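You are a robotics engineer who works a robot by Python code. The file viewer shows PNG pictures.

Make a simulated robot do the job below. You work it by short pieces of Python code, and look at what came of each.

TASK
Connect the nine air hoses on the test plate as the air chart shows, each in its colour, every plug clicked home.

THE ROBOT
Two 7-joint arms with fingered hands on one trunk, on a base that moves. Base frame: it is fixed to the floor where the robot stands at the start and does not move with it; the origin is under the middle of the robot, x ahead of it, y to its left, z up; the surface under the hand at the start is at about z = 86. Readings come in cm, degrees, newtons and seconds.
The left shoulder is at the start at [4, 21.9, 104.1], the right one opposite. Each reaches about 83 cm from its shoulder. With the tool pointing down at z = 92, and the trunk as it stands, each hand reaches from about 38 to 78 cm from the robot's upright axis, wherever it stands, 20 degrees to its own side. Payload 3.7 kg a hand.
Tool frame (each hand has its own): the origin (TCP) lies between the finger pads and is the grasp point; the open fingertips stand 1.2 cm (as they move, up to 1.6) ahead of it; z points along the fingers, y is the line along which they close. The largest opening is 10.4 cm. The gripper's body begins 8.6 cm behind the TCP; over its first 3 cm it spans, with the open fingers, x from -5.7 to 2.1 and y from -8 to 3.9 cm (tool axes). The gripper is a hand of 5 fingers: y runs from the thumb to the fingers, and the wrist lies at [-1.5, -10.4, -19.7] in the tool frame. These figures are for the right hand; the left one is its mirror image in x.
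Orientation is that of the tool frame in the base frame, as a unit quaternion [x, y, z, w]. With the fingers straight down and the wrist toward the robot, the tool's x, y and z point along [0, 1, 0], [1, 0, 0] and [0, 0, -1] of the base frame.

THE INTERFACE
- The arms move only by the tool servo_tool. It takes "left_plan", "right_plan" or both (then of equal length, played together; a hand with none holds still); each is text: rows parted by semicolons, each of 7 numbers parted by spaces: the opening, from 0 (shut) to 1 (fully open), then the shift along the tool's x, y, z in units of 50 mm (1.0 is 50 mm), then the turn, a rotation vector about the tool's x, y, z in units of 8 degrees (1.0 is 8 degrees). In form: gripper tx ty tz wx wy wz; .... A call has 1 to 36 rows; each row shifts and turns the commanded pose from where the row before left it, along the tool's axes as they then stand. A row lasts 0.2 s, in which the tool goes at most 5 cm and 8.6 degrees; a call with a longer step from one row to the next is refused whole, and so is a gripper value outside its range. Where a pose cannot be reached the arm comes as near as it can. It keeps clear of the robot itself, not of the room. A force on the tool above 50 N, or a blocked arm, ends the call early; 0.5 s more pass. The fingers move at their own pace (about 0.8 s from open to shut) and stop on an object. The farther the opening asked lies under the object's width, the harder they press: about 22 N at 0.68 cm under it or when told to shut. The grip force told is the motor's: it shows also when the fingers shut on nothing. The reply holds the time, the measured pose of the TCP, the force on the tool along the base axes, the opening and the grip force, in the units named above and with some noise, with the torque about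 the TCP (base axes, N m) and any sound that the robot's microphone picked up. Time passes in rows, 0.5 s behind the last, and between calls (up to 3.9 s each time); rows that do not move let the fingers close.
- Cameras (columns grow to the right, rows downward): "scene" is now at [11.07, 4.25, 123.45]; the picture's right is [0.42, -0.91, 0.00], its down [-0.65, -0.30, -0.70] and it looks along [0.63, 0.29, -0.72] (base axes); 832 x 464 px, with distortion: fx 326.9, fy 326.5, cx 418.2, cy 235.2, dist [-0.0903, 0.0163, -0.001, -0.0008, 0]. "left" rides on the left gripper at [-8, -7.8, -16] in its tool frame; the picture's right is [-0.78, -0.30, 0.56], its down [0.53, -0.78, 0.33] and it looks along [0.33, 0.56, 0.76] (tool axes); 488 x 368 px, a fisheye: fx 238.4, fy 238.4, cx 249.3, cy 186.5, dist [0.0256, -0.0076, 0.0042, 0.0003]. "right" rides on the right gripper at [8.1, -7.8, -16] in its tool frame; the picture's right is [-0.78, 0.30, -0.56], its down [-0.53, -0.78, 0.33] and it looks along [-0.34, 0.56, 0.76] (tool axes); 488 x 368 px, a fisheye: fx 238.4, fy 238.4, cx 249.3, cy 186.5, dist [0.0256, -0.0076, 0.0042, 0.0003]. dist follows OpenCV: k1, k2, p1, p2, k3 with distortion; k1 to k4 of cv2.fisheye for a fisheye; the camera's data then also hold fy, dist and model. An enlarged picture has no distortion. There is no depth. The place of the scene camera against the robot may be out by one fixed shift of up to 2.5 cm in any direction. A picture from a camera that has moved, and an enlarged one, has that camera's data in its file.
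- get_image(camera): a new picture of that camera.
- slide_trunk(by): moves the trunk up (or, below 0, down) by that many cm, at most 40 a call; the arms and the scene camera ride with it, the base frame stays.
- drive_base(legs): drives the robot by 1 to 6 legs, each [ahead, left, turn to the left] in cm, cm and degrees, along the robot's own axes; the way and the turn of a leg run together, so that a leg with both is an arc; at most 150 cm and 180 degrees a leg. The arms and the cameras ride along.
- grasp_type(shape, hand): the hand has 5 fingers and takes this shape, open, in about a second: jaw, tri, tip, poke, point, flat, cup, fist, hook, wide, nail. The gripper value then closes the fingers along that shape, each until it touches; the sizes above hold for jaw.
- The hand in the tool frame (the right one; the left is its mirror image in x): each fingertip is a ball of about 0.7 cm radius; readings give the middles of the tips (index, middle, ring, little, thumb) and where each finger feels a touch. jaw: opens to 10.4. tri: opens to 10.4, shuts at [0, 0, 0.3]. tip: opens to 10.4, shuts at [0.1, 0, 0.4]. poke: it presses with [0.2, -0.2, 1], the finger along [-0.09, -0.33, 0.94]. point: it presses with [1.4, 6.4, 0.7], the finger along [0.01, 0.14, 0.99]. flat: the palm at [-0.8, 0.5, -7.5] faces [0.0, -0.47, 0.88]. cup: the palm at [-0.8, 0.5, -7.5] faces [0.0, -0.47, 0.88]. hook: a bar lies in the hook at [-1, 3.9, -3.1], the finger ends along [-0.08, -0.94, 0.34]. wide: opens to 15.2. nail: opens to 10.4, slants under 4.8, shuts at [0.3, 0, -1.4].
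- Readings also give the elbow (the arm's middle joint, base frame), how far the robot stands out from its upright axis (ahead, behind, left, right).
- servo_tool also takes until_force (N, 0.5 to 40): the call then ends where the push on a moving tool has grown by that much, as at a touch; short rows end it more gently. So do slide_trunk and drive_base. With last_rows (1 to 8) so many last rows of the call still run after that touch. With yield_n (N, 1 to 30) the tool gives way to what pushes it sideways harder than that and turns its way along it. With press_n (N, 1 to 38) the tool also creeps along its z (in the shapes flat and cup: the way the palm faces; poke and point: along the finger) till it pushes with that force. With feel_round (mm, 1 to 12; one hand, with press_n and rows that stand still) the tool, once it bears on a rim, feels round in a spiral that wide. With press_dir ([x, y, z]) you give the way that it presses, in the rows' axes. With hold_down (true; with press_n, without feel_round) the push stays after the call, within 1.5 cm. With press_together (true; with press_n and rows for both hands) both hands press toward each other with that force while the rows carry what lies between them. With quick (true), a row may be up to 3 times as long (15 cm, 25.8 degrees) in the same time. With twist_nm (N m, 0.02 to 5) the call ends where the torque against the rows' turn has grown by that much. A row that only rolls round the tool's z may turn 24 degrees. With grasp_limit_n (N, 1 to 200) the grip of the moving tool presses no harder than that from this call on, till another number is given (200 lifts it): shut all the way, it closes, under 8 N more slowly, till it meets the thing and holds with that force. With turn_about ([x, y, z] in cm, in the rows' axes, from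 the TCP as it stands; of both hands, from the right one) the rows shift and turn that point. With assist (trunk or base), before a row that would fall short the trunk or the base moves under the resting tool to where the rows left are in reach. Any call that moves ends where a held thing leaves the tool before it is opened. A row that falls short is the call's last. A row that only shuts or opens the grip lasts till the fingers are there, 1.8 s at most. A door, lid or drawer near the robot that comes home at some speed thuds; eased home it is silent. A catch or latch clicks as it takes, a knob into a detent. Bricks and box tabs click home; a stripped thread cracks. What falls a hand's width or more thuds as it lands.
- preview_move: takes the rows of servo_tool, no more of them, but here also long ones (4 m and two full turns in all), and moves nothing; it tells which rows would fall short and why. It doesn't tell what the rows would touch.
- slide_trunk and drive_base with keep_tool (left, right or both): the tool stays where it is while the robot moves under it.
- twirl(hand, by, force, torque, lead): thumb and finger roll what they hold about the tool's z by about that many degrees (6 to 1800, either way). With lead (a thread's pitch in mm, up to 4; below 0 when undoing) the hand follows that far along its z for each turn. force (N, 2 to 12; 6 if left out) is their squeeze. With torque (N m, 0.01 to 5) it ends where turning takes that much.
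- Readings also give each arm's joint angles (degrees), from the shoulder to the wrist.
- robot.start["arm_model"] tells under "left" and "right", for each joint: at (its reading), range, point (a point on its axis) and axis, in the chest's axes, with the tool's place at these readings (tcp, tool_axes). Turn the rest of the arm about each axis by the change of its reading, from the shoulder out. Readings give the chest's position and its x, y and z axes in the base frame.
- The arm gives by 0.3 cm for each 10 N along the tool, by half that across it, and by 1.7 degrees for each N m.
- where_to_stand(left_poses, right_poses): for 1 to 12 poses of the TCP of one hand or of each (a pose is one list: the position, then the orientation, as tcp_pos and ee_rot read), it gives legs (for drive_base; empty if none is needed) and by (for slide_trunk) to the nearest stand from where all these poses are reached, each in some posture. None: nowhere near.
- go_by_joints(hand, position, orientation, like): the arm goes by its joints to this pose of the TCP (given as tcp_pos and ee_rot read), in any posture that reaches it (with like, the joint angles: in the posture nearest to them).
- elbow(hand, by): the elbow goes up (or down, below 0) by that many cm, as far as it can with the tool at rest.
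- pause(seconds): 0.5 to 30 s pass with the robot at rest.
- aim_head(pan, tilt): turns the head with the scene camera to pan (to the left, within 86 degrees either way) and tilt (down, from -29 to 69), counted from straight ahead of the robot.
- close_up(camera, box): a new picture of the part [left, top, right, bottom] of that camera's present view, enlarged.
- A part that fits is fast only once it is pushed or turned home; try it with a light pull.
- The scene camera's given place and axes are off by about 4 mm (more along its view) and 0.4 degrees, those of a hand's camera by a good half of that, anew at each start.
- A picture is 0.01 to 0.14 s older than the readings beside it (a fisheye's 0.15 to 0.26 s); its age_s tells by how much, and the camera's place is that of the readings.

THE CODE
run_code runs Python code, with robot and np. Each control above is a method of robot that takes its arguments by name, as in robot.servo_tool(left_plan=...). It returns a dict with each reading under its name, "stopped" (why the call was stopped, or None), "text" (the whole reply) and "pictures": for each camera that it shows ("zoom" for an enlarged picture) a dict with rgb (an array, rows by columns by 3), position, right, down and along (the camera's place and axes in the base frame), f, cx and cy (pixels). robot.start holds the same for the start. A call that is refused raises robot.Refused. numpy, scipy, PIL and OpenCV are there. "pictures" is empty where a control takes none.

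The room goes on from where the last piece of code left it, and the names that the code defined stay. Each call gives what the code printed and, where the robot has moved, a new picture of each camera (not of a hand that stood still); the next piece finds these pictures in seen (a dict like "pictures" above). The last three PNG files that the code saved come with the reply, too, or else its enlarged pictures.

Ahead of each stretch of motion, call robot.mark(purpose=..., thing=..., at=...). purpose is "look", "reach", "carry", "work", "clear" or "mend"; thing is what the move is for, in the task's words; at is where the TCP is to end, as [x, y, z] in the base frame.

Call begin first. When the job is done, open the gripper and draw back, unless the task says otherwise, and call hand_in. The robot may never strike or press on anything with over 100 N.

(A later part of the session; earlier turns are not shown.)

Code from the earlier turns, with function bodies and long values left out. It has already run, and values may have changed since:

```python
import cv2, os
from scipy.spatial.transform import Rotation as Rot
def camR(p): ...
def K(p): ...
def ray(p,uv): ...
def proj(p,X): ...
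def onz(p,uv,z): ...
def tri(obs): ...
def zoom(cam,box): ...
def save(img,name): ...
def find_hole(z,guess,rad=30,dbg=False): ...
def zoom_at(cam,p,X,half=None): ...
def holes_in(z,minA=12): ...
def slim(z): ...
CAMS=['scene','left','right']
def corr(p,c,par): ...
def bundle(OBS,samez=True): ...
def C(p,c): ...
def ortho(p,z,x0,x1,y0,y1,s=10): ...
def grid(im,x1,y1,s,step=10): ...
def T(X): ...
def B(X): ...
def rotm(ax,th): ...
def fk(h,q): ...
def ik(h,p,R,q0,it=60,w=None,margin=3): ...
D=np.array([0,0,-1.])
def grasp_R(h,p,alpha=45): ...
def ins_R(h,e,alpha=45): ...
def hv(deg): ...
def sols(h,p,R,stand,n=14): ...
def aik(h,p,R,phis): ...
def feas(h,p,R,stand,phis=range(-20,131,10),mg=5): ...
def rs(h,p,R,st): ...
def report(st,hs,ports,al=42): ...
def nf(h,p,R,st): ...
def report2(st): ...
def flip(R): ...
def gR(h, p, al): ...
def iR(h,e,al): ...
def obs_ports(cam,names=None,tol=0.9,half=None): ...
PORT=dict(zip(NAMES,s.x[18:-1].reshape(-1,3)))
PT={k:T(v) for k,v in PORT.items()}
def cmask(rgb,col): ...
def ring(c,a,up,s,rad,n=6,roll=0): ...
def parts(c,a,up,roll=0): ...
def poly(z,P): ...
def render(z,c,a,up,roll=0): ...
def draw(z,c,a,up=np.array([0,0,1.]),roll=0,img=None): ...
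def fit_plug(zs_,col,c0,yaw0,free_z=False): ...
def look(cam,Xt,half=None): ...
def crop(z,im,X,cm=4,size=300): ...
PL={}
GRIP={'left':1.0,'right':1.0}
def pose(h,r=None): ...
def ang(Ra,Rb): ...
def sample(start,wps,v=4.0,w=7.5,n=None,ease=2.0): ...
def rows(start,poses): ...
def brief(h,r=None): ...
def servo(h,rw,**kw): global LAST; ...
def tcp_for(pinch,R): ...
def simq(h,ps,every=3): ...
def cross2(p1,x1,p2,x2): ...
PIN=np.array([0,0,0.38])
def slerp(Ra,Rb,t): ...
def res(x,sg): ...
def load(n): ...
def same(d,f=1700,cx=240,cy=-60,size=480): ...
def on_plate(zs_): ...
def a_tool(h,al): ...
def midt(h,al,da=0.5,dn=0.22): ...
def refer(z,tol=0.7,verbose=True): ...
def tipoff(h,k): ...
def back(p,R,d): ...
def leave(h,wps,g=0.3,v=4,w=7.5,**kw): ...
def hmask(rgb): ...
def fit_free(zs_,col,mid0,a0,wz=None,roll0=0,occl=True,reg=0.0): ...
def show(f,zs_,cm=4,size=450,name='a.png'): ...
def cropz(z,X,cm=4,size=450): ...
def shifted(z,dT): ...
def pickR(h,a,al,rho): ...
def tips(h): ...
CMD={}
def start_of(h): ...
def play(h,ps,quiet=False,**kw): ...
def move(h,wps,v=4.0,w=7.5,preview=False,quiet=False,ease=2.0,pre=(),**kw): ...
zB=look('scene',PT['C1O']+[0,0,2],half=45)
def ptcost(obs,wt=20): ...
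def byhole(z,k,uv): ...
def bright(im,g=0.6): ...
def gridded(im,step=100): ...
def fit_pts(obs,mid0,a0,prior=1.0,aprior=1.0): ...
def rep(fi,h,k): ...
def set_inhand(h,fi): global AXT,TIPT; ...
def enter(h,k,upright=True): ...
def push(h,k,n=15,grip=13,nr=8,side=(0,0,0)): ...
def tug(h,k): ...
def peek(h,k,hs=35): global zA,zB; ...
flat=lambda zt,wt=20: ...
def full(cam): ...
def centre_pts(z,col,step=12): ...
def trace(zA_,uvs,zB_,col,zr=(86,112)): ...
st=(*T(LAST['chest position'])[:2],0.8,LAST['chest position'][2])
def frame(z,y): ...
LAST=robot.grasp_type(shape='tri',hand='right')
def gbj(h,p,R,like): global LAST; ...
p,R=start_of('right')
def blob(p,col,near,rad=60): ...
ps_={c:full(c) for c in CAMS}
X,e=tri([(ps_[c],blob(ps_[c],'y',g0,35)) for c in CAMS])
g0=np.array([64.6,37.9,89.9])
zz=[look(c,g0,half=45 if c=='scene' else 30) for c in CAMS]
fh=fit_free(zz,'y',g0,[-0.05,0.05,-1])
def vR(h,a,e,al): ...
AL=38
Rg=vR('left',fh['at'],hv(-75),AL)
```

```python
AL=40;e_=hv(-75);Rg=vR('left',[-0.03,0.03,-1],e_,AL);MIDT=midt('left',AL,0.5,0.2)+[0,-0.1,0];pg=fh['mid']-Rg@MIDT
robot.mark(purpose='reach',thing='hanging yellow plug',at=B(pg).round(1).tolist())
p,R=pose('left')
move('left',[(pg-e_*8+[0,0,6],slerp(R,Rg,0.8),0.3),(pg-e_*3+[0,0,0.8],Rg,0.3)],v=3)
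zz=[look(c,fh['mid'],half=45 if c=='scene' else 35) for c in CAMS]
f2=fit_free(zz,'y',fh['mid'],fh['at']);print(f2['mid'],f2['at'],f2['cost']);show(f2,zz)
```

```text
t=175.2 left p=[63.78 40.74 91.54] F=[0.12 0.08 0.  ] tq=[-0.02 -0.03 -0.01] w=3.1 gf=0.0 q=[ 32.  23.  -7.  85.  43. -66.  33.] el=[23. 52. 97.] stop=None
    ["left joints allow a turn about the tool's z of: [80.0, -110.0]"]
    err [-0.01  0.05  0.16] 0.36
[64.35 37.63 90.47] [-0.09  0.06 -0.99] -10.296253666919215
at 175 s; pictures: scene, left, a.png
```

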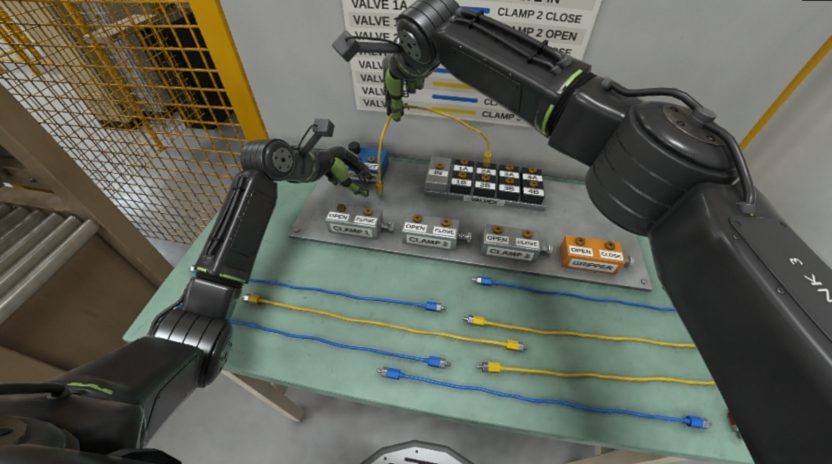

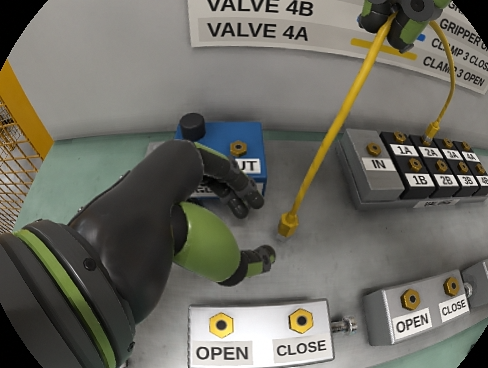

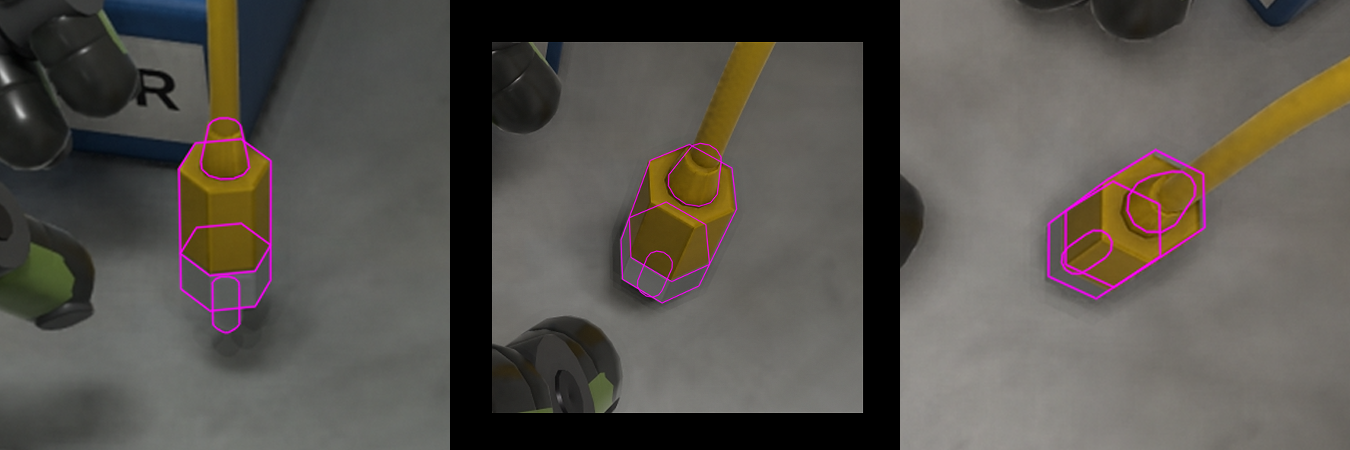

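```python
fh=f2;Rg=vR('left',fh['at'],e_,AL);pg=fh['mid']-Rg@MIDT
move('left',[(pg,Rg,0.3)],v=1.5)
p,R=pose('left');zz=[look(c,fh['mid'],half=45 if c=='scene' else 38) for c in CAMS]
f2=fit_free(zz,'y',fh['mid'],fh['at']);print(f2['mid'],f2['at'],'in tool',R.T@(f2['mid']-p),MIDT);save(np.hstack([same(zz[1]),crop(zz[0],zz[0]['rgb'],B(p),4,480)]),'a.png')
```

```text
t=176.8 left p=[64.44 37.7  90.82] F=[0.18 0.37 0.7 ] tq=[0.   0.01 0.  ] w=3.1 gf=0.0 q=[ 35.  20. -11.  82.  38. -69.  37.] el=[25. 50. 97.] stop=None
    ["left joints allow a turn about the tool's z of: [80.0, -100.0]"]
    err [-0.01  0.11  0.16] 0.42
[64.4  37.54 90.49] [-0.05  0.03 -1.  ] in tool [ 0.07 -0.05  0.35] [ 0.17 -0.1   0.51]
at 177 s; pictures: scene, left, a.png
```

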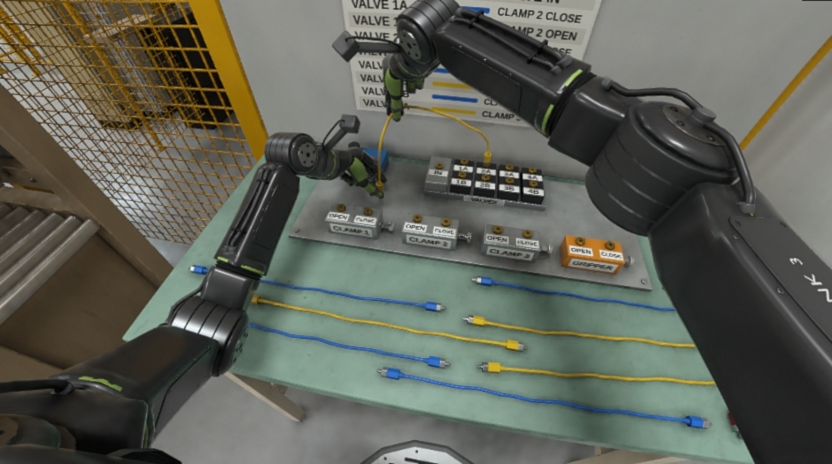

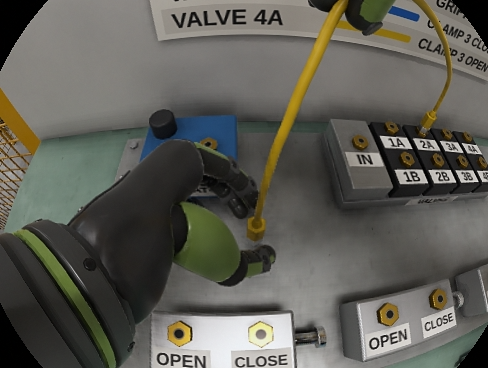

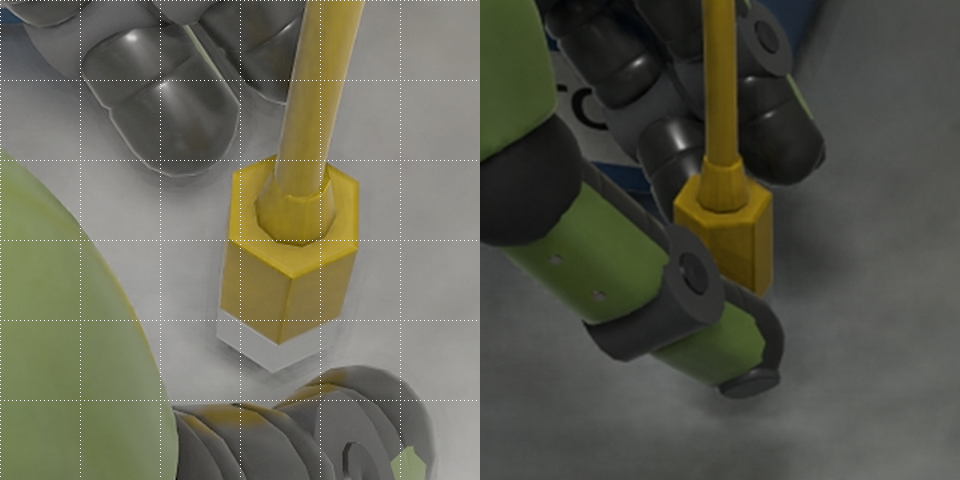

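```python
p,R=start_of('left');q=p-e_*0.13+[0,0,0.15]
play('left',[(q,R,0.28),(q,R,0.0),(q,R,0.0),(q,R,0.0)],grasp_limit_n=13);print(LAST['left_fingertips'])
p,R=pose('left');zA=look('left',p+R@PIN,half=40);save(same(zA),'a.png')
```

```text
t=178.9 left p=[64.36 37.92 91.  ] F=[-0.27  0.16  0.7 ] tq=[-0.02 -0.02 -0.04] w=0.68 gf=12.8 q=[ 35.  20. -11.  82.  38. -70.  36.] el=[25. 50. 97.] stop=None
    ['left_mean force: [-0.2, -0.09, 0.03]', 'left_touch: [[-0.85, 0.64, 0.31], [0.65, 0.58, 0.94], -, -, [-0.11, -0.83, 0.4]]', 'right_mean force: [0.31, 0.06, -0.62]', "left joints allow a turn about the tool's z of: [80.0, -100.0]"]
    err [0.05 0.03 0.13] 0.42
[[-0.92, 0.98, 0.4], [0.91, 0.92, 0.47], [2.44, -0.79, -6.31], [3.58, -0.75, -6.8], [-0.04, -1.19, 0.26]]
at 179 s; pictures: scene, left, a.png
```

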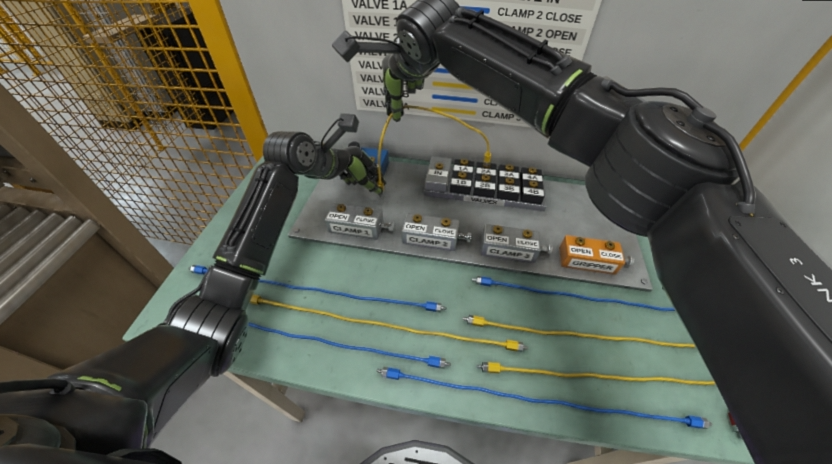

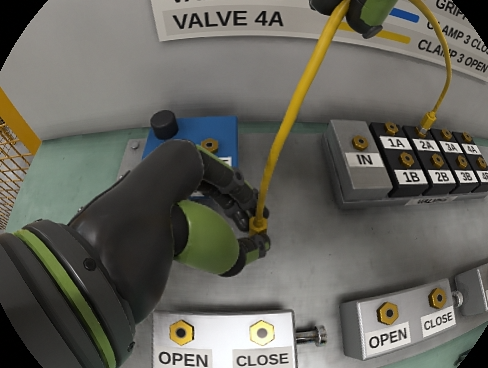

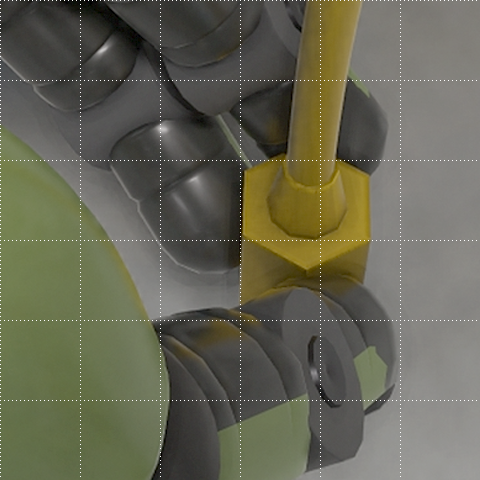

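```python
def plan(h,wps,v=4,w=7.5,n=None,pre=(),ease=2.0):
    st_=(*start_of(h),pre[-1] if len(pre) else GRIP[h]);return [(st_[0],st_[1],g) for g in pre]+sample(st_,wps,v,w,n=None if n is None else n-len(pre),ease=ease)
def play2(pl,preview=False,**kw):
    global LAST
    N=max(len(x) for x in pl.values());pl={h:x+[x[-1]]*(N-len(x)) for h,x in pl.items()};rw={h:rows(start_of(h),x) for h,x in pl.items()}
    if preview: print(N,'rows',[l for l in robot.preview_move(**{h+'_plan':'; '.join(r_[:36]) for h,r_ in rw.items()})['text'].split('\n') if 'fingertips at' not in l]);return
    for i in range(0,N,36):
        LAST=robot.servo_tool(**{h+'_plan':'; '.join(r_[i:i+36]) for h,r_ in rw.items()},**kw)
        for h in pl: GRIP[h]=pl[h][min(i+35,N-1)][2]
        if LAST['stopped']: break
    for h in pl:
        if LAST['stopped']: CMD.pop(h,None)
        else: CMD[h]=pl[h][-1][:2]
        brief(h);p,R=pose(h);print('    err',pl[h][-1][0]-p,round(ang(R,pl[h][-1][1]),2))
def move2(wl,wr,v=4,w=7.5,prel=(),prer=(),preview=False,sync=True,**kw):
    a=plan('left',wl,v,w,pre=prel);b=plan('right',wr,v,w,pre=prer)
    if sync:
        n=max(len(a),len(b));a=plan('left',wl,v,w,n,prel);b=plan('right',wr,v,w,n,prer)
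    play2({'left':a,'right':b},preview,**kw);return a,b
at=a_tool('left',AL);MIDT=np.array([0.08,-0.08,0.45]);TIPT=MIDT+2.3*at
Ri=iR('left',hv(-62),AL);hover=PT['C1O']+[0,0,1.3]-Ri@TIPT
p,R=pose('left');pr,Rr_=pose('right')
robot.mark(purpose='carry',thing='yellow hose plug to CLAMP 1 OPEN',at=B(hover+[0,0,-2.3]).round(1).tolist())
RP=frame([0,0,-1],[1,0,0])
move2([(p+[-0.5,0.5,4.5],R,0),(hover+[2,-1.5,1.5],Ri,0),(hover,Ri,0)],[(pr+[-1,-0.5,3],Rr_,0.36),(np.array([58,22,112.]),Rr_,0.36),(np.array([42,8,108.]),RP,0.3)],v=3.5,prel=[0,0],prer=[0.36,0.36])
def views(h,k):
    global zA,zB
    p,R=pose(h);X=p+R@MIDT
    zA=look(h,X,half=36);zB=refer(look('scene',X+[0,0,-1],half=45))
    a=cropz(zA,B(X),2.5,600);b=cropz(zB,B(X+[0,0,-0.5]),3.6,600);save(np.hstack([gridded(bright(a['rgb'],.7)),gridded(bright(b['rgb'],.7))]),'a.png');return a,b
c2,c1=views('left','C1O')
```

```text
t=183.4 left p=[56.53 43.4  95.6 ] F=[ 0.47 -0.21 -0.7 ] tq=[-0.01  0.02  0.03] w=0.73 gf=13.5 q=[ 18.  26.   1. 111.  34. -74.  52.] el=[16. 54. 94.] stop=None
    ['left_touch: [[-0.71, 0.67, 0.32], [0.72, 0.63, 0.98], -, -, [-0.04, -0.83, 0.35]]', "left joints allow a turn about the tool's z of: [200.0, -130.0]", "right joints allow a turn about the tool's z of: [120.0, -240.0]"]
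    err [-0.26  0.18  0.09] 0.25
t=183.4 right p=[ 41.98   7.97 108.01] F=[1.06 0.17 0.3 ] tq=[-0.02  0.   -0.03] w=3.12 gf=0.0 q=[100.  40. -84. 133.  67. -96.  91.] el=[ 31. -23. 125.] stop=None
    ['left_touch: [[-0.71, 0.67, 0.32], [0.72, 0.63, 0.98], -, -, [-0.04, -0.83, 0.35]]', "left joints allow a turn about the tool's z of: [200.0, -130.0]", "right joints allow a turn about the tool's z of: [120.0, -240.0]"]
    err [ 0.02  0.03 -0.01] 0.23
refer ['C1O', 'C1C'] shift [-0.01  0.02  0.  ] rest 0.01
at 183 s; pictures: scene, right, left, a.png
```

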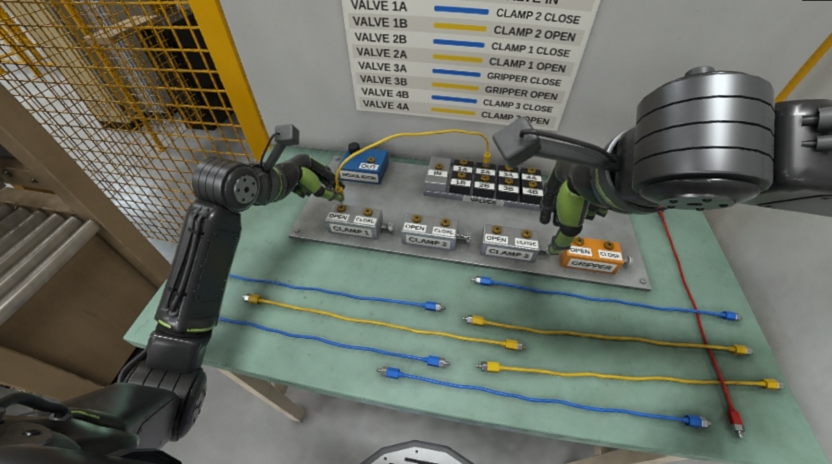

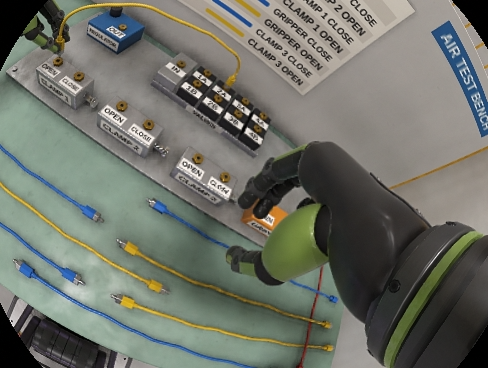

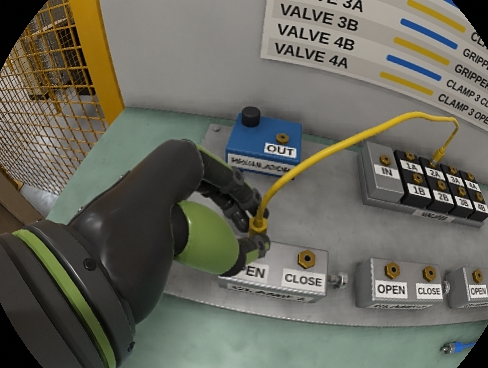

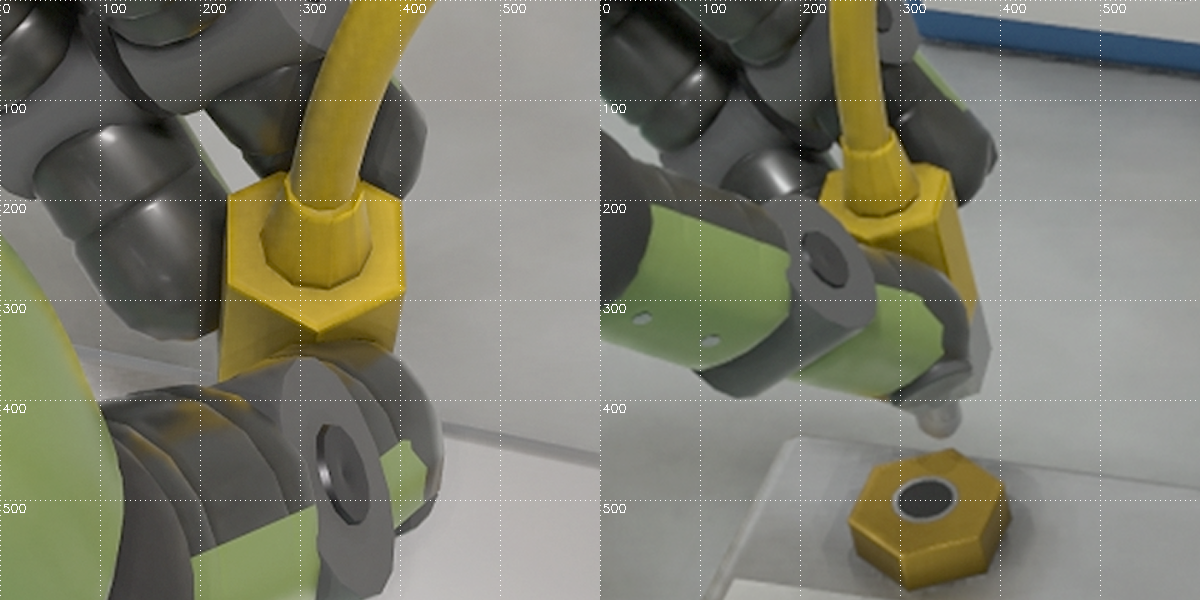

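```python
p,R=pose('left')
vv=[(227,197),(229,283),(317,332),(404,286),(401,198)]
ob=[(c2,-2.6,-i,uv,3) for i,uv in enumerate(vv)]+[(c2,None,-1,(220,375),3),(c2,-3.38,None,(325,190),5),(c1,1.0,None,(342,435),3),(c1,-3.38,None,(268,138),3)]
fi=fit_pts(ob,p+R@MIDT,R@at);rep(fi,'left','C1O');show(fi,[c1,c2],3,500)
```

```text
cost 5.8 axis [-0.03 -0.04 -1.  ] | tool mid [ 0.2  -0.16  0.65] axis [ 0.63 -0.04  0.78] | tip-port [ 0.13 -0.34  0.98]
at 183 s; pictures: a.png
```

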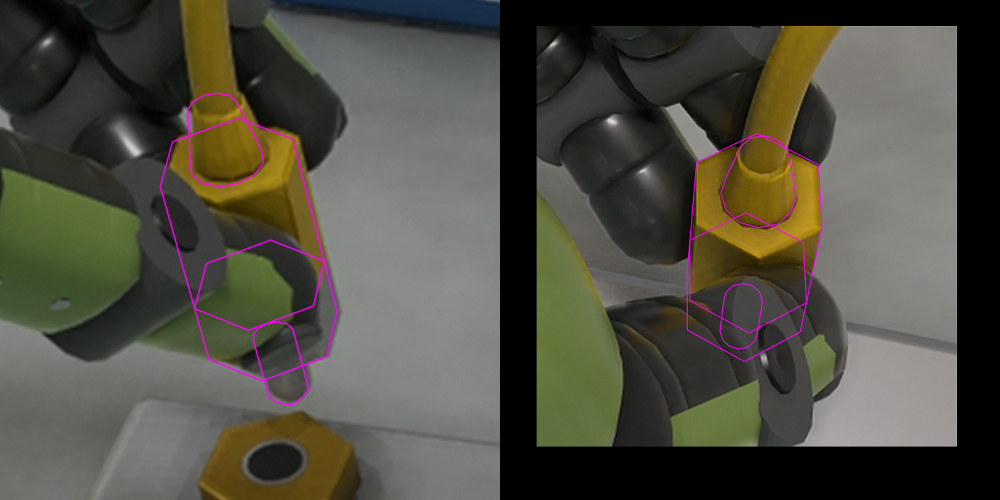

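```python
def hand_shift(h,X,maxd=12):
    pf=full(h);sh=[]
    for k,P in PT.items():
        if np.linalg.norm(P-X)>maxd: continue
        uv=proj(pf,PORT[k])
        if not(30<uv[0]<458 and 30<uv[1]<338): continue
        z=C(zoom_at(h,pf,PORT[k],half=30),h);d=PORT[k]-z['position'];L=np.linalg.norm(d)
        m=[q for q in holes_in(z) if q[2]>60 and np.linalg.norm(np.cross(ray(z,q[:2]),d))<0.6]
        if len(m)==1: sh.append(T(d/L-ray(z,m[0][:2]))*L)
    s_=np.median(sh,axis=0) if sh else np.zeros(3);print('hand cam shift',len(sh),s_);return s_
s_=hand_shift('left',PT['C1O']);c2s=shifted(c2,s_)
ob=[((c2s if o[0] is c2 else o[0]),*o[1:]) for o in ob]
fi=fit_pts(ob,p+R@MIDT,R@at);rep(fi,'left','C1O')
def enter(h,k,upright=True,gate=0.07):
    p,R=pose(h);pc,Rc=start_of(h);dR=Rot.from_rotvec(np.cross(R@AXT,D)).as_matrix() if upright else np.eye(3)
    R2=dR@Rc;q=PT[k]-dR@R@TIPT+(pc-p)
    robot.mark(purpose='work',thing='plug into port '+k,at=B(q+[0,0,-1]).round(1).tolist())
    move(h,[(q+[0,0,0.45],R2,0)],v=0.5,w=3,ease=1,quiet=True)
    o=tipoff(h,k);print('at the mouth',o)
    q=q-o*[1,1,0]*(0.8 if np.hypot(*o[:2])>gate else 0)+[0,0,0.45-o[2]]
    move(h,[(q+[0,0,0.2],R2,0),(q+[0,0,-0.65],R2,0)],v=0.3,until_force=4,ease=0.5)
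    print('tip-port',tipoff(h,k))
set_inhand('left',fi);enter('left','C1O');peek('left','C1O')
```

```text
hand cam shift 1 [ 0.05 -0.06  0.04]
cost 1.0 axis [-0.05 -0.03 -1.  ] | tool mid [ 0.13 -0.17  0.65] axis [ 0.64 -0.06  0.77] | tip-port [ 0.1  -0.38  1.03]
at the mouth [-0.27  0.12  0.44]
t=185.8 left p=[56.23 43.76 94.29] F=[ 1.06 -0.75  3.5 ] tq=[-0.02  0.03  0.  ] w=0.74 gf=13.0 q=[ 14.  26.   1. 111.  31. -69.  50.] el=[15. 54. 93.] stop=None
    ['left_touch: [[-0.71, 0.61, 0.35], [0.7, 0.62, 1.05], -, -, [-0.14, -0.73, 0.41]]', "left joints allow a turn about the tool's z of: [200.0, -60.0]"]
    err [ 0.02  0.02 -0.25] 0.06
tip-port [-0.05  0.07 -0.29]
at 186 s; pictures: scene, left, a.png
```

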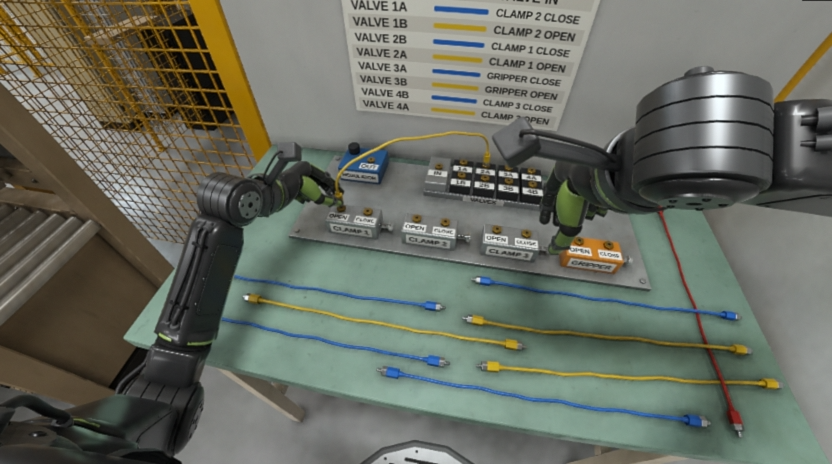

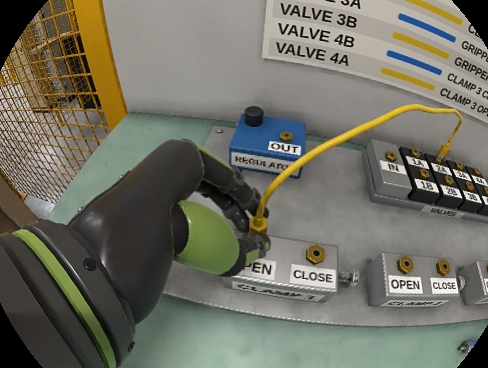

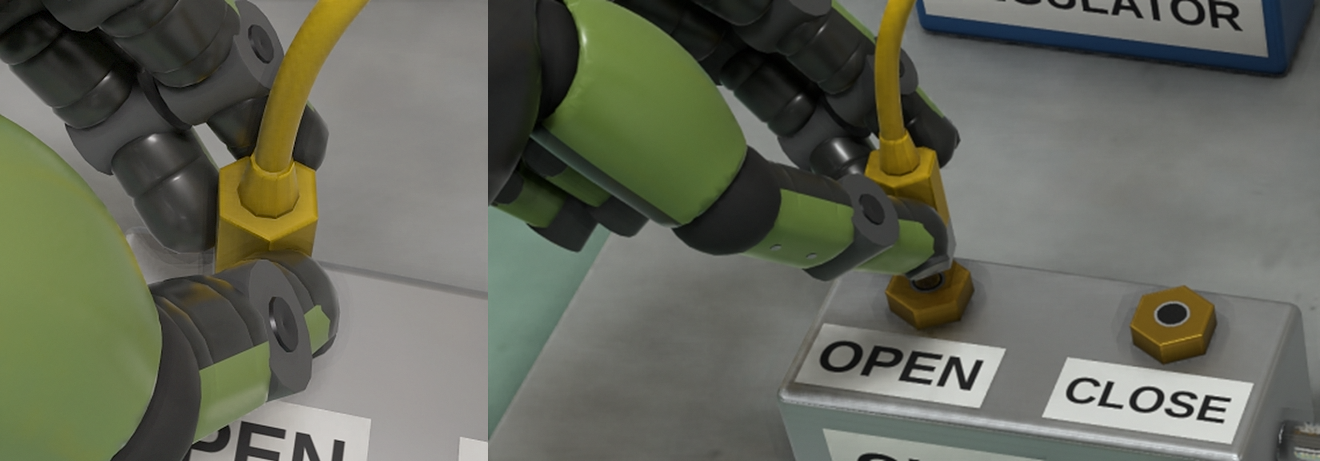

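```python
ok=push('left','C1O')
if ok: tug('left','C1O')
peek('left','C1O')
```

```text
t=188.0 left p=[56.22 43.73 93.37] F=[-2.03 -1.29 10.1 ] tq=[-0.05  0.05  0.02] w=0.82 gf=13.2 q=[ 13.  25.   1. 110.  31. -67.  49.] el=[14. 54. 93.] stop=None
    ['left_mean force: [-1.14, -0.99, 10.03]', 'left_touch: [[-0.79, 0.61, 0.38], [0.72, 0.49, 0.86], -, -, [-0.12, -0.81, 0.4]]', 'right_mean force: [0.07, 0.09, -0.08]', "left joints allow a turn about the tool's z of: [200.0, -70.0]", 'heard: snap']
    err [0.02 0.05 0.67] 0.5
tip-port [-0.03  0.03 -1.21] [[-0.93, 1.07, 0.39], [0.91, 0.83, 0.46], [2.47, -0.37, -6.62], [3.66, -0.5, -7.0], [-0.11, -1.29, 0.31]]
t=189.4 left p=[56.26 43.67 93.69] F=[-2.27 -1.45 -5.5 ] tq=[ 0.03  0.03 -0.01] w=0.61 gf=13.1 q=[ 14.  25.   1. 111.  31. -68.  50.] el=[15. 53. 93.] stop=None
    ['left_mean force: [-2.09, -1.32, -1.34]', 'left_touch: [[-0.77, 0.48, 0.27], [0.79, 0.54, 0.69], -, -, [0.15, -0.95, 0.35]]', 'right_mean force: [-0.03, 0.26, 0.07]', "left joints allow a turn about the tool's z of: [200.0, -60.0]"]
    err [-0.04  0.06 -0.32] 0.68
tip-port [-0.03 -0.02 -0.89]
at 189 s; pictures: scene, left, a.png
```

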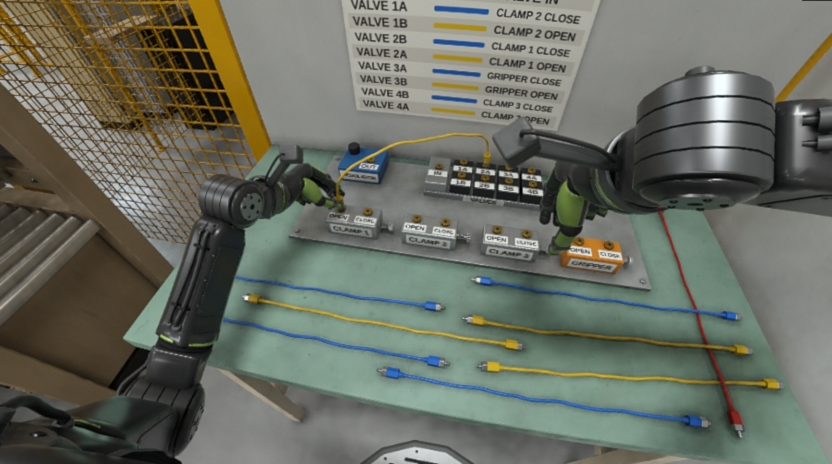

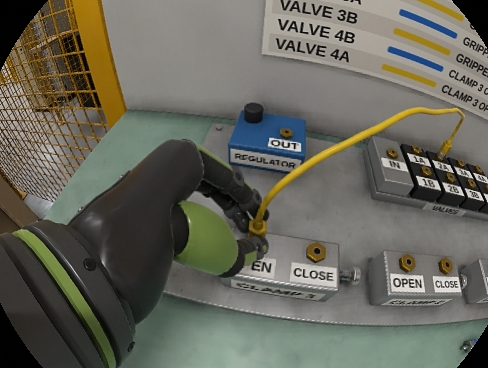

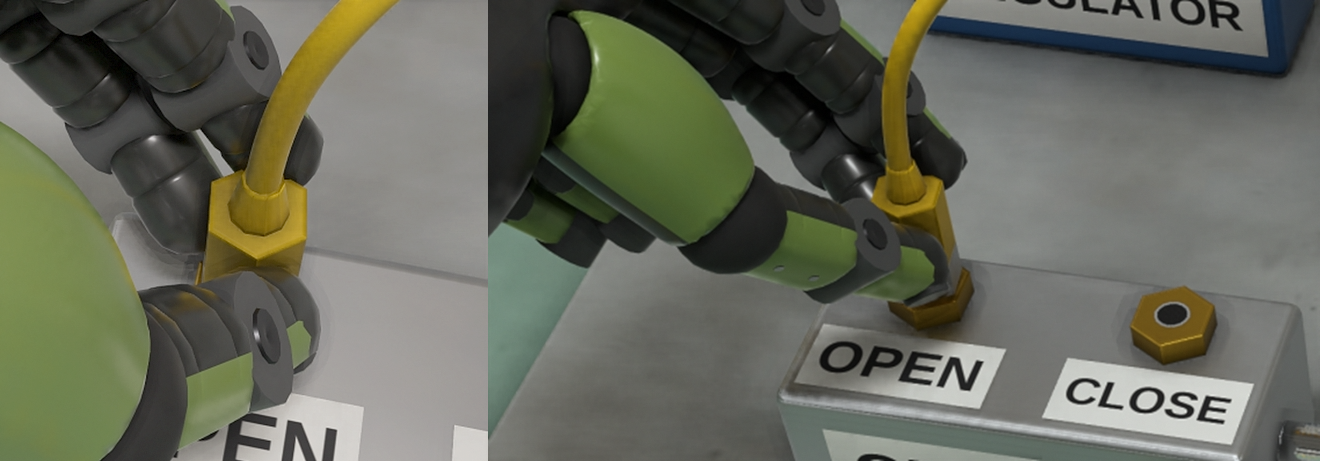

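```python
st=(*T(LAST['chest position'])[:2],0.8,LAST['chest position'][2]);print(st)
R0_=gR('right',hv(-90),88)
print('pick',rs('right',(31,20,87),R0_,st),rs('right',(40.5,22,87),R0_,st),rs('right',(36,8,87),R0_,st))
for tilt in (0,25,45):
    Rt=rotm([0,1,0],-np.radians(tilt))@R0_
    print('high',tilt,Rt[:,2],rs('right',(47,34,137),Rt,st),rs('right',(45,26,137),Rt,st))
for e in (-90,-70,-50): print('L take',e,rs('left',(47,41,96),iR('left',hv(e),40),st),rs('left',(47,35,96),iR('left',hv(e),40),st),'L high',rs('left',(47,28,124),iR('left',hv(e),40),st))
for e in (90,70,50): print('R let go',e,rs('right',(47,18,97),iR('right',hv(e),85),st),rs('right',(47,18,97),iR('right',hv(e),40),st),'2B',rs('right',PT['2B']+[0,0,2],iR('right',hv(e),40),st))
for e in (-30,-10,10): print('C1C',e,rs('left',PT['C1C']+[0,0,2],iR('left',hv(e),40),st))
```

```text
(np.float64(2.2885178639260944), np.float64(17.723735102581827), 0.8, 120.49)
pick neg -20..130 pos -20..130 neg -10..130 pos -10..130 neg -20..130 pos 90..130
high 0 [ 0.   -0.03 -1.  ] neg - pos - neg 110..130 pos 110..130
high 25 [ 0.42 -0.03 -0.91] neg 100..130 pos 100..130 neg 110..130 pos 110..130
high 45 [ 0.71 -0.03 -0.71] neg 110..130 pos 110..130 neg 120..130 pos 120..130
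L take -90 neg -10..110 pos 10..110 neg -20..110 pos 0..110 L high neg 30..120 pos 30..120
L take -70 neg -20..110 pos -10..100 neg -20..110 pos 0..100 L high neg 50..120 pos 50..120
L take -50 neg -20..110 pos - neg -10..110 pos - L high neg 80..130 pos 80..130
R let go 90 neg -20..120 pos -20..120 neg -10..120 pos 10..110 2B neg -20..120 pos 0..120
R let go 70 neg -20..120 pos -20..120 neg -10..110 pos 100..120 2B neg -20..130 pos 30..130
R let go 50 neg -20..120 pos -20..110 neg -10..90 pos -10..130 2B neg -10..130 pos 80..130
C1C -30 neg -10..100 pos -10..120
C1C -10 neg -10..130 pos -10..130
C1C 10 neg -10..130 pos -10..130
at 189 s; pictures: none, as the robot has not moved
```

```python
zS=look('scene',PL['L4',1]['mid']);fa=fit_plug([zS],'b',PL['L4',1]['mid'],-90);print(fa['mid'],fa['yaw'])
p,R=pose('left');CMD.pop('left',None)
Rg=gR('right',hv(fa['yaw']),88);MA=np.array([0,-0.08,0.5]);pg=fa['mid']-Rg@MA
RW=iR('left',hv(-75),40)
robot.mark(purpose='reach',thing='blue hose, inner plug',at=B(pg).round(1).tolist())
move2([(back(p,R,3.5)+[0,0,0.5],R,0.3),(np.array([50,58,104.]),RW,0.3)],[(pg+[1,-2,9],Rg,0.24),(pg+[0,0,3],Rg,0.24)],prel=[0.3,0.3],v=3.5)
zR=look('right',fa['mid'],half=40);zS=look('scene',fa['mid'],half=45)
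fb=fit_plug([zR],'b',fa['mid'],fa['yaw']);print(fb['mid'],fb['yaw']);show(fb,[zR,zS])
z=look('scene',PT['C1O']+[0,0,1.5],half=40);save(z['rgb'],'b.png')
```

```text
[31.1  19.97 86.72] -89.60374933537842
t=193.4 left p=[ 50.18  58.13 104.09] F=[-0.75  0.78  0.1 ] tq=[-0.01 -0.04  0.01] w=3.03 gf=0.1 q=[ 17.  46.  22. 101.  71. -84.  28.] el=[ 14.  64. 100.] stop=None
    ["left joints allow a turn about the tool's z of: [100.0, -160.0]", "right joints allow a turn about the tool's z of: [50.0, -210.0]"]
    err [-0.18 -0.13 -0.09] 0.45
t=193.4 right p=[31.03 20.04 90.23] F=[-0.54  0.32  0.7 ] tq=[ 0.01 -0.    0.03] w=2.49 gf=0.1 q=[  90.    1. -113.  131.   49. -100.  134.] el=[ 38.  -3. 119.] stop=None
    ["left joints allow a turn about the tool's z of: [100.0, -160.0]", "right joints allow a turn about the tool's z of: [50.0, -210.0]"]
    err [ 0.15 -0.05 -0.01] 0.29
[31.05 19.97 86.72] -90.00266235106241
at 193 s; pictures: scene, right, left, a.png, b.png
```

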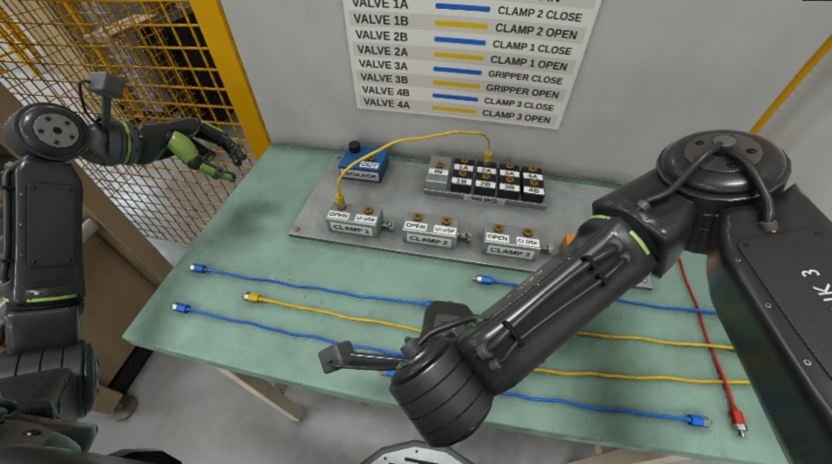

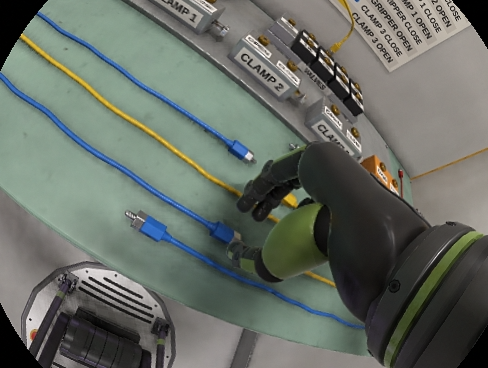

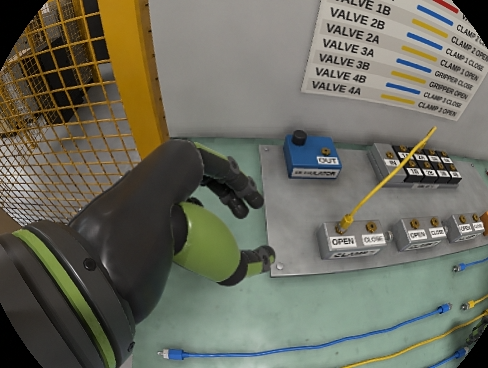

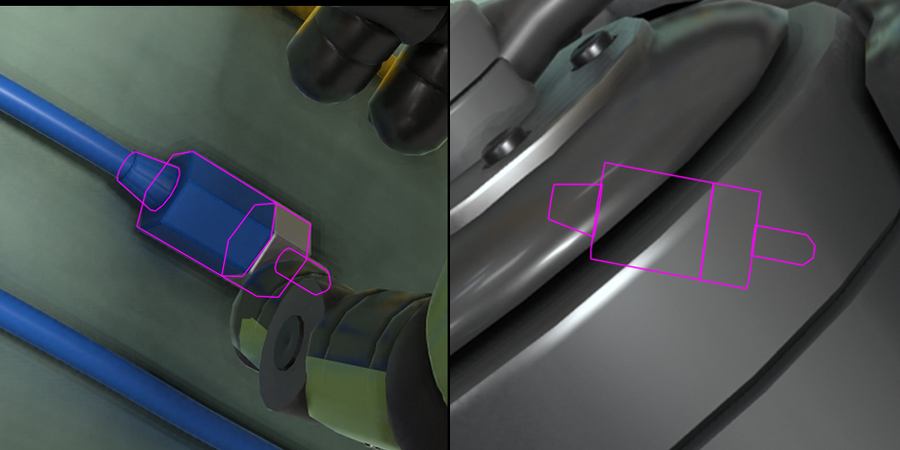

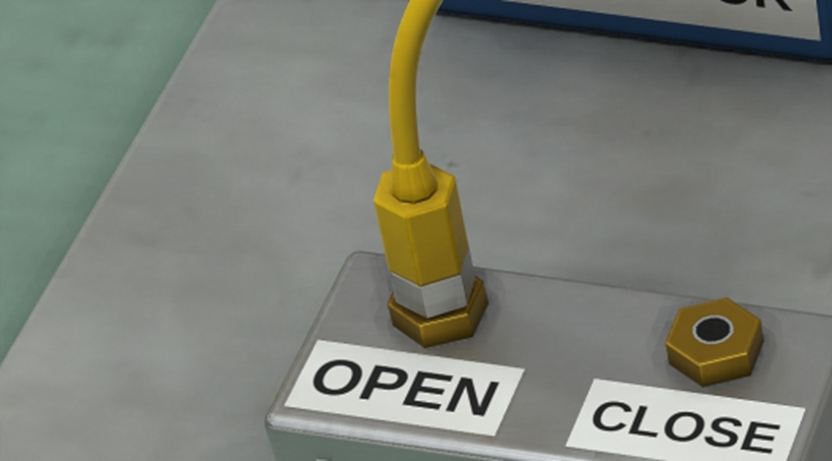

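```python
def table_pick(h,mid,R_,lim=9,g=0.24):
    pg=np.array(mid)-R_@MA;p,R=pose(h);pc,_=start_of(h);pg=pg+(pc-p)*[0.5,0.5,0]
    move(h,[(pg+[0,0,0.8],R_,g),(pg+[0,0,-0.6],R_,g)],v=1.2,until_force=3,ease=1)
    p,R=pose(h);print('tips',tips(h)[:,2],'mid in tool',R.T@(mid-p))
def shut_on_table(h,mid,lim=9,g=0.24):
    p,R=pose(h);d=R.T@(mid-p)-MA;q=p+(R[:,0]*d[0]+R[:,1]*d[1])*[1,1,0]*0.7+[0,0,-0.15]
    play(h,[(q,R,g),(q,R,0.0),(q,R,0.0)],grasp_limit_n=lim);print('tips',tips(h)[:,2],LAST[h+'_fingertips'])
def sameh(h,z):
    if h=='left': return same(z)
    return same(z,cx=240+140)
mid=(fa['mid']+fb['mid'])/2
table_pick('right',mid,Rg);shut_on_table('right',mid)
p,R=pose('right');zR=look('right',p+R@PIN,half=40);save(bright(zR['rgb'],.7),'a.png')
```

```text
t=195.5 right p=[31.26 20.16 87.3 ] F=[0.63 0.07 1.  ] tq=[0.01 0.05 0.  ] w=2.42 gf=0.0 q=[  86.    1. -117.  129.   44.  -99.  134.] el=[ 38.  -2. 117.] stop=stopped in row 5 (right hand): the force on the tool changed by as much as was asked; the commanded pose now lies on the row's line, as far along as the tool got
    ['right_touch: [-, -, -, -, [0.45, -2.42, 1.23]]', "right joints allow a turn about the tool's z of: [50.0, -210.0]", "stopped in row 5 (right hand): the force on the tool changed by as much as was asked; the commanded pose now lies on the row's line, as far along as the tool got"]
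    err [-0.03 -0.19 -0.68] 0.38
tips [86.94 86.93 87.04] mid in tool [-0.17 -0.18  0.59]
t=196.6 right p=[31.14 19.99 87.22] F=[-0.6  -0.38  3.4 ] tq=[ 0.02 -0.04  0.05] w=0.96 gf=8.5 q=[  86.    1. -118.  129.   43.  -99.  134.] el=[ 38.  -3. 117.] stop=None
    ['left_mean force: [0.4, -0.05, 0.18]', 'right_mean force: [-0.52, 0.32, 3.56]', 'right_touch: [[1.02, 0.82, 0.8], [-0.92, 0.63, 0.53], -, -, [0.18, -1.22, 0.64]]', "right joints allow a turn about the tool's z of: [50.0, -220.0]"]
    err [ 0.05  0.05 -0.07] 0.23
tips [86.8  86.87 86.91] [[0.93, 1.12, 0.39], [-0.92, 1.22, 0.39], [-2.51, -0.65, -5.65], [-3.59, -0.82, -6.17], [0.0, -1.63, 0.31]]
at 197 s; pictures: scene, right, a.png
```

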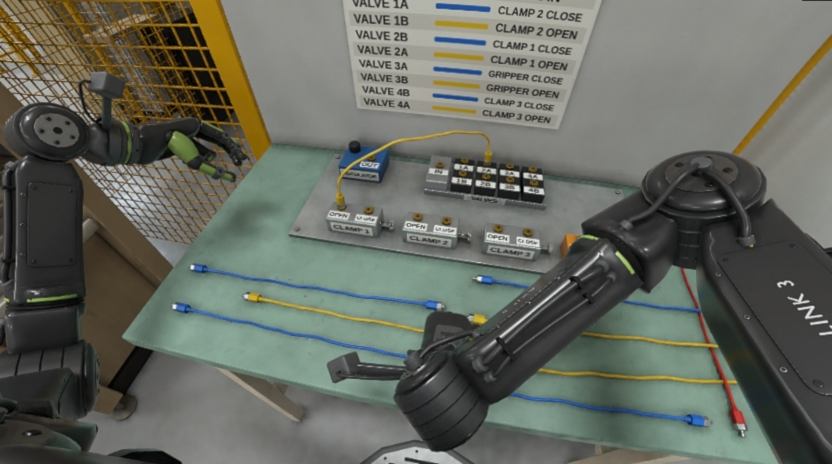

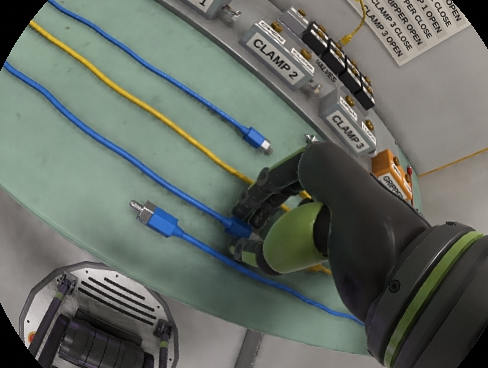

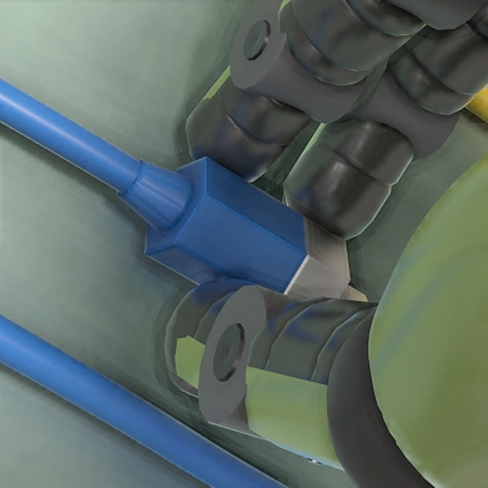

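```python
robot.mark(purpose='carry',thing='blue hose, lifted by its inner plug',at=B([47,30,123]).round(1).tolist())
p,R=start_of('right')
play('right',[(p+[0,0,dz],R,0.0) for dz in (0.15,0.3,0.5,0.9,1.5,2.0)],grasp_limit_n=12);print(LAST['right_fingertips'])
p,R=pose('right');zR=look('right',p+R@PIN,half=40);save(bright(zR['rgb'],.7),'a.png')
Rhi=iR('right',hv(80),88)
wps=[(p+[0.5,2,8],slerp(R,Rhi,0.1),0),(np.array([36,30,110.]),slerp(R,Rhi,0.5),0),(np.array([42,31,121.]),slerp(R,Rhi,0.9),0),(np.array([46,30,123.]),Rhi,0)]
if LAST['right_grip_width']>0.3: ps=move('right',wps,v=3,w=6,preview=True);simq('right',ps)
```

```text
t=198.5 right p=[31.12 19.78 89.09] F=[ 0.13 -0.34 -0.2 ] tq=[-0.02 -0.01 -0.02] w=0.0 gf=1.6 q=[  88.    2. -115.  131.   46. -100.  134.] el=[ 38.  -3. 118.] stop=stopped in row 6 (right hand): the held thing left the tool; the commanded pose is now the measured one
    ["right joints allow a turn about the tool's z of: [50.0, -220.0]", 'stopped in row 6 (right hand): the held thing left the tool; the commanded pose is now the measured one']
    err [0.06 0.26 0.06] 0.18
[[0.9, 0.51, 0.38], [-0.91, 0.5, 0.43], [-2.51, -0.65, -5.65], [-3.59, -0.82, -6.17], [-0.02, -0.82, 0.33]]
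at 198 s; pictures: scene, right, a.png
```

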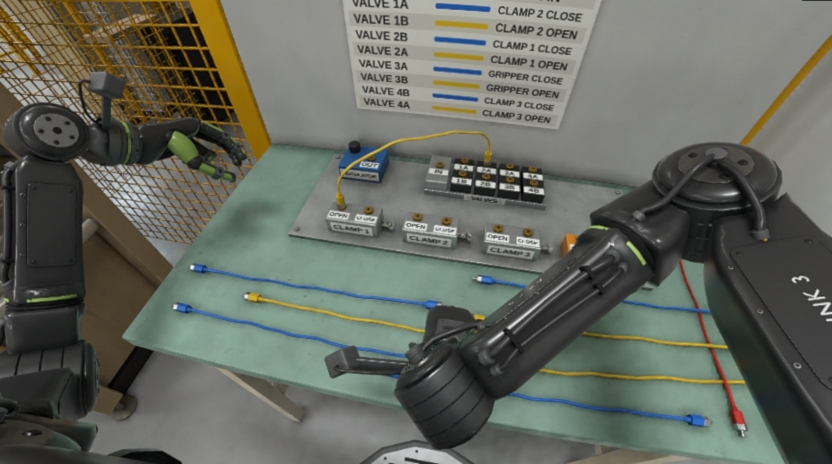

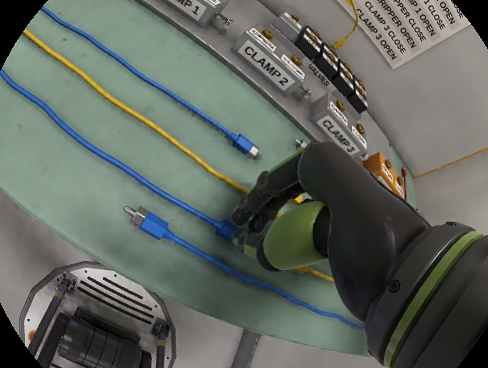

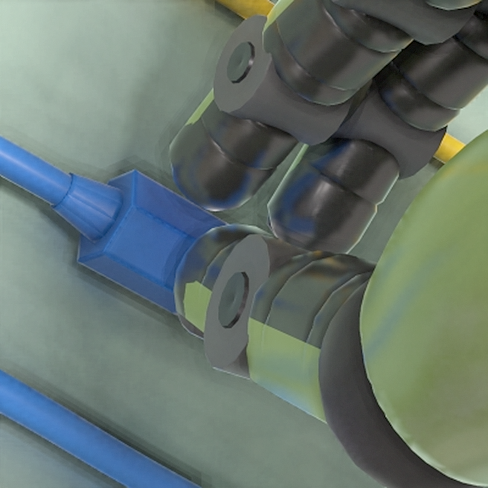

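```python
robot.mark(purpose='mend',thing='blue hose, inner plug',at=B(mid+[0,0,0.5]).round(1).tolist())
p,R=pose('right');play('right',[(p,R,0.24)],quiet=True)
zR=look('right',mid,half=40);fb=fit_plug([zR],'b',mid,-90);print(fb['mid'],fb['yaw']);mid=fb['mid']
Rg=gR('right',hv(fb['yaw']),88);pg=mid-Rg@MA;pg[2]=87.32
move('right',[(pg+[0,0,0.7],Rg,0.24),(pg,Rg,0.24)],v=1.0,ease=1,until_force=3)
p,R=pose('right');print('tips',tips('right')[:,2],'mid in tool',R.T@(mid-p))
```

```text
[31.15 19.79 86.72] -88.25206649952779
t=200.7 right p=[31.26 19.78 87.21] F=[0.02 0.1  0.1 ] tq=[ 0.04 -0.01 -0.03] w=2.59 gf=0.0 q=[  86.    2. -118.  130.   42.  -98.  133.] el=[ 38.  -3. 117.] stop=None
    ["right joints allow a turn about the tool's z of: [50.0, -220.0]"]
    err [-0.04  0.03  0.11] 0.21
tips [86.81 86.82 86.86] mid in tool [ 0.03 -0.12  0.49]
at 201 s; pictures: scene, right, 490_zoom.png
```

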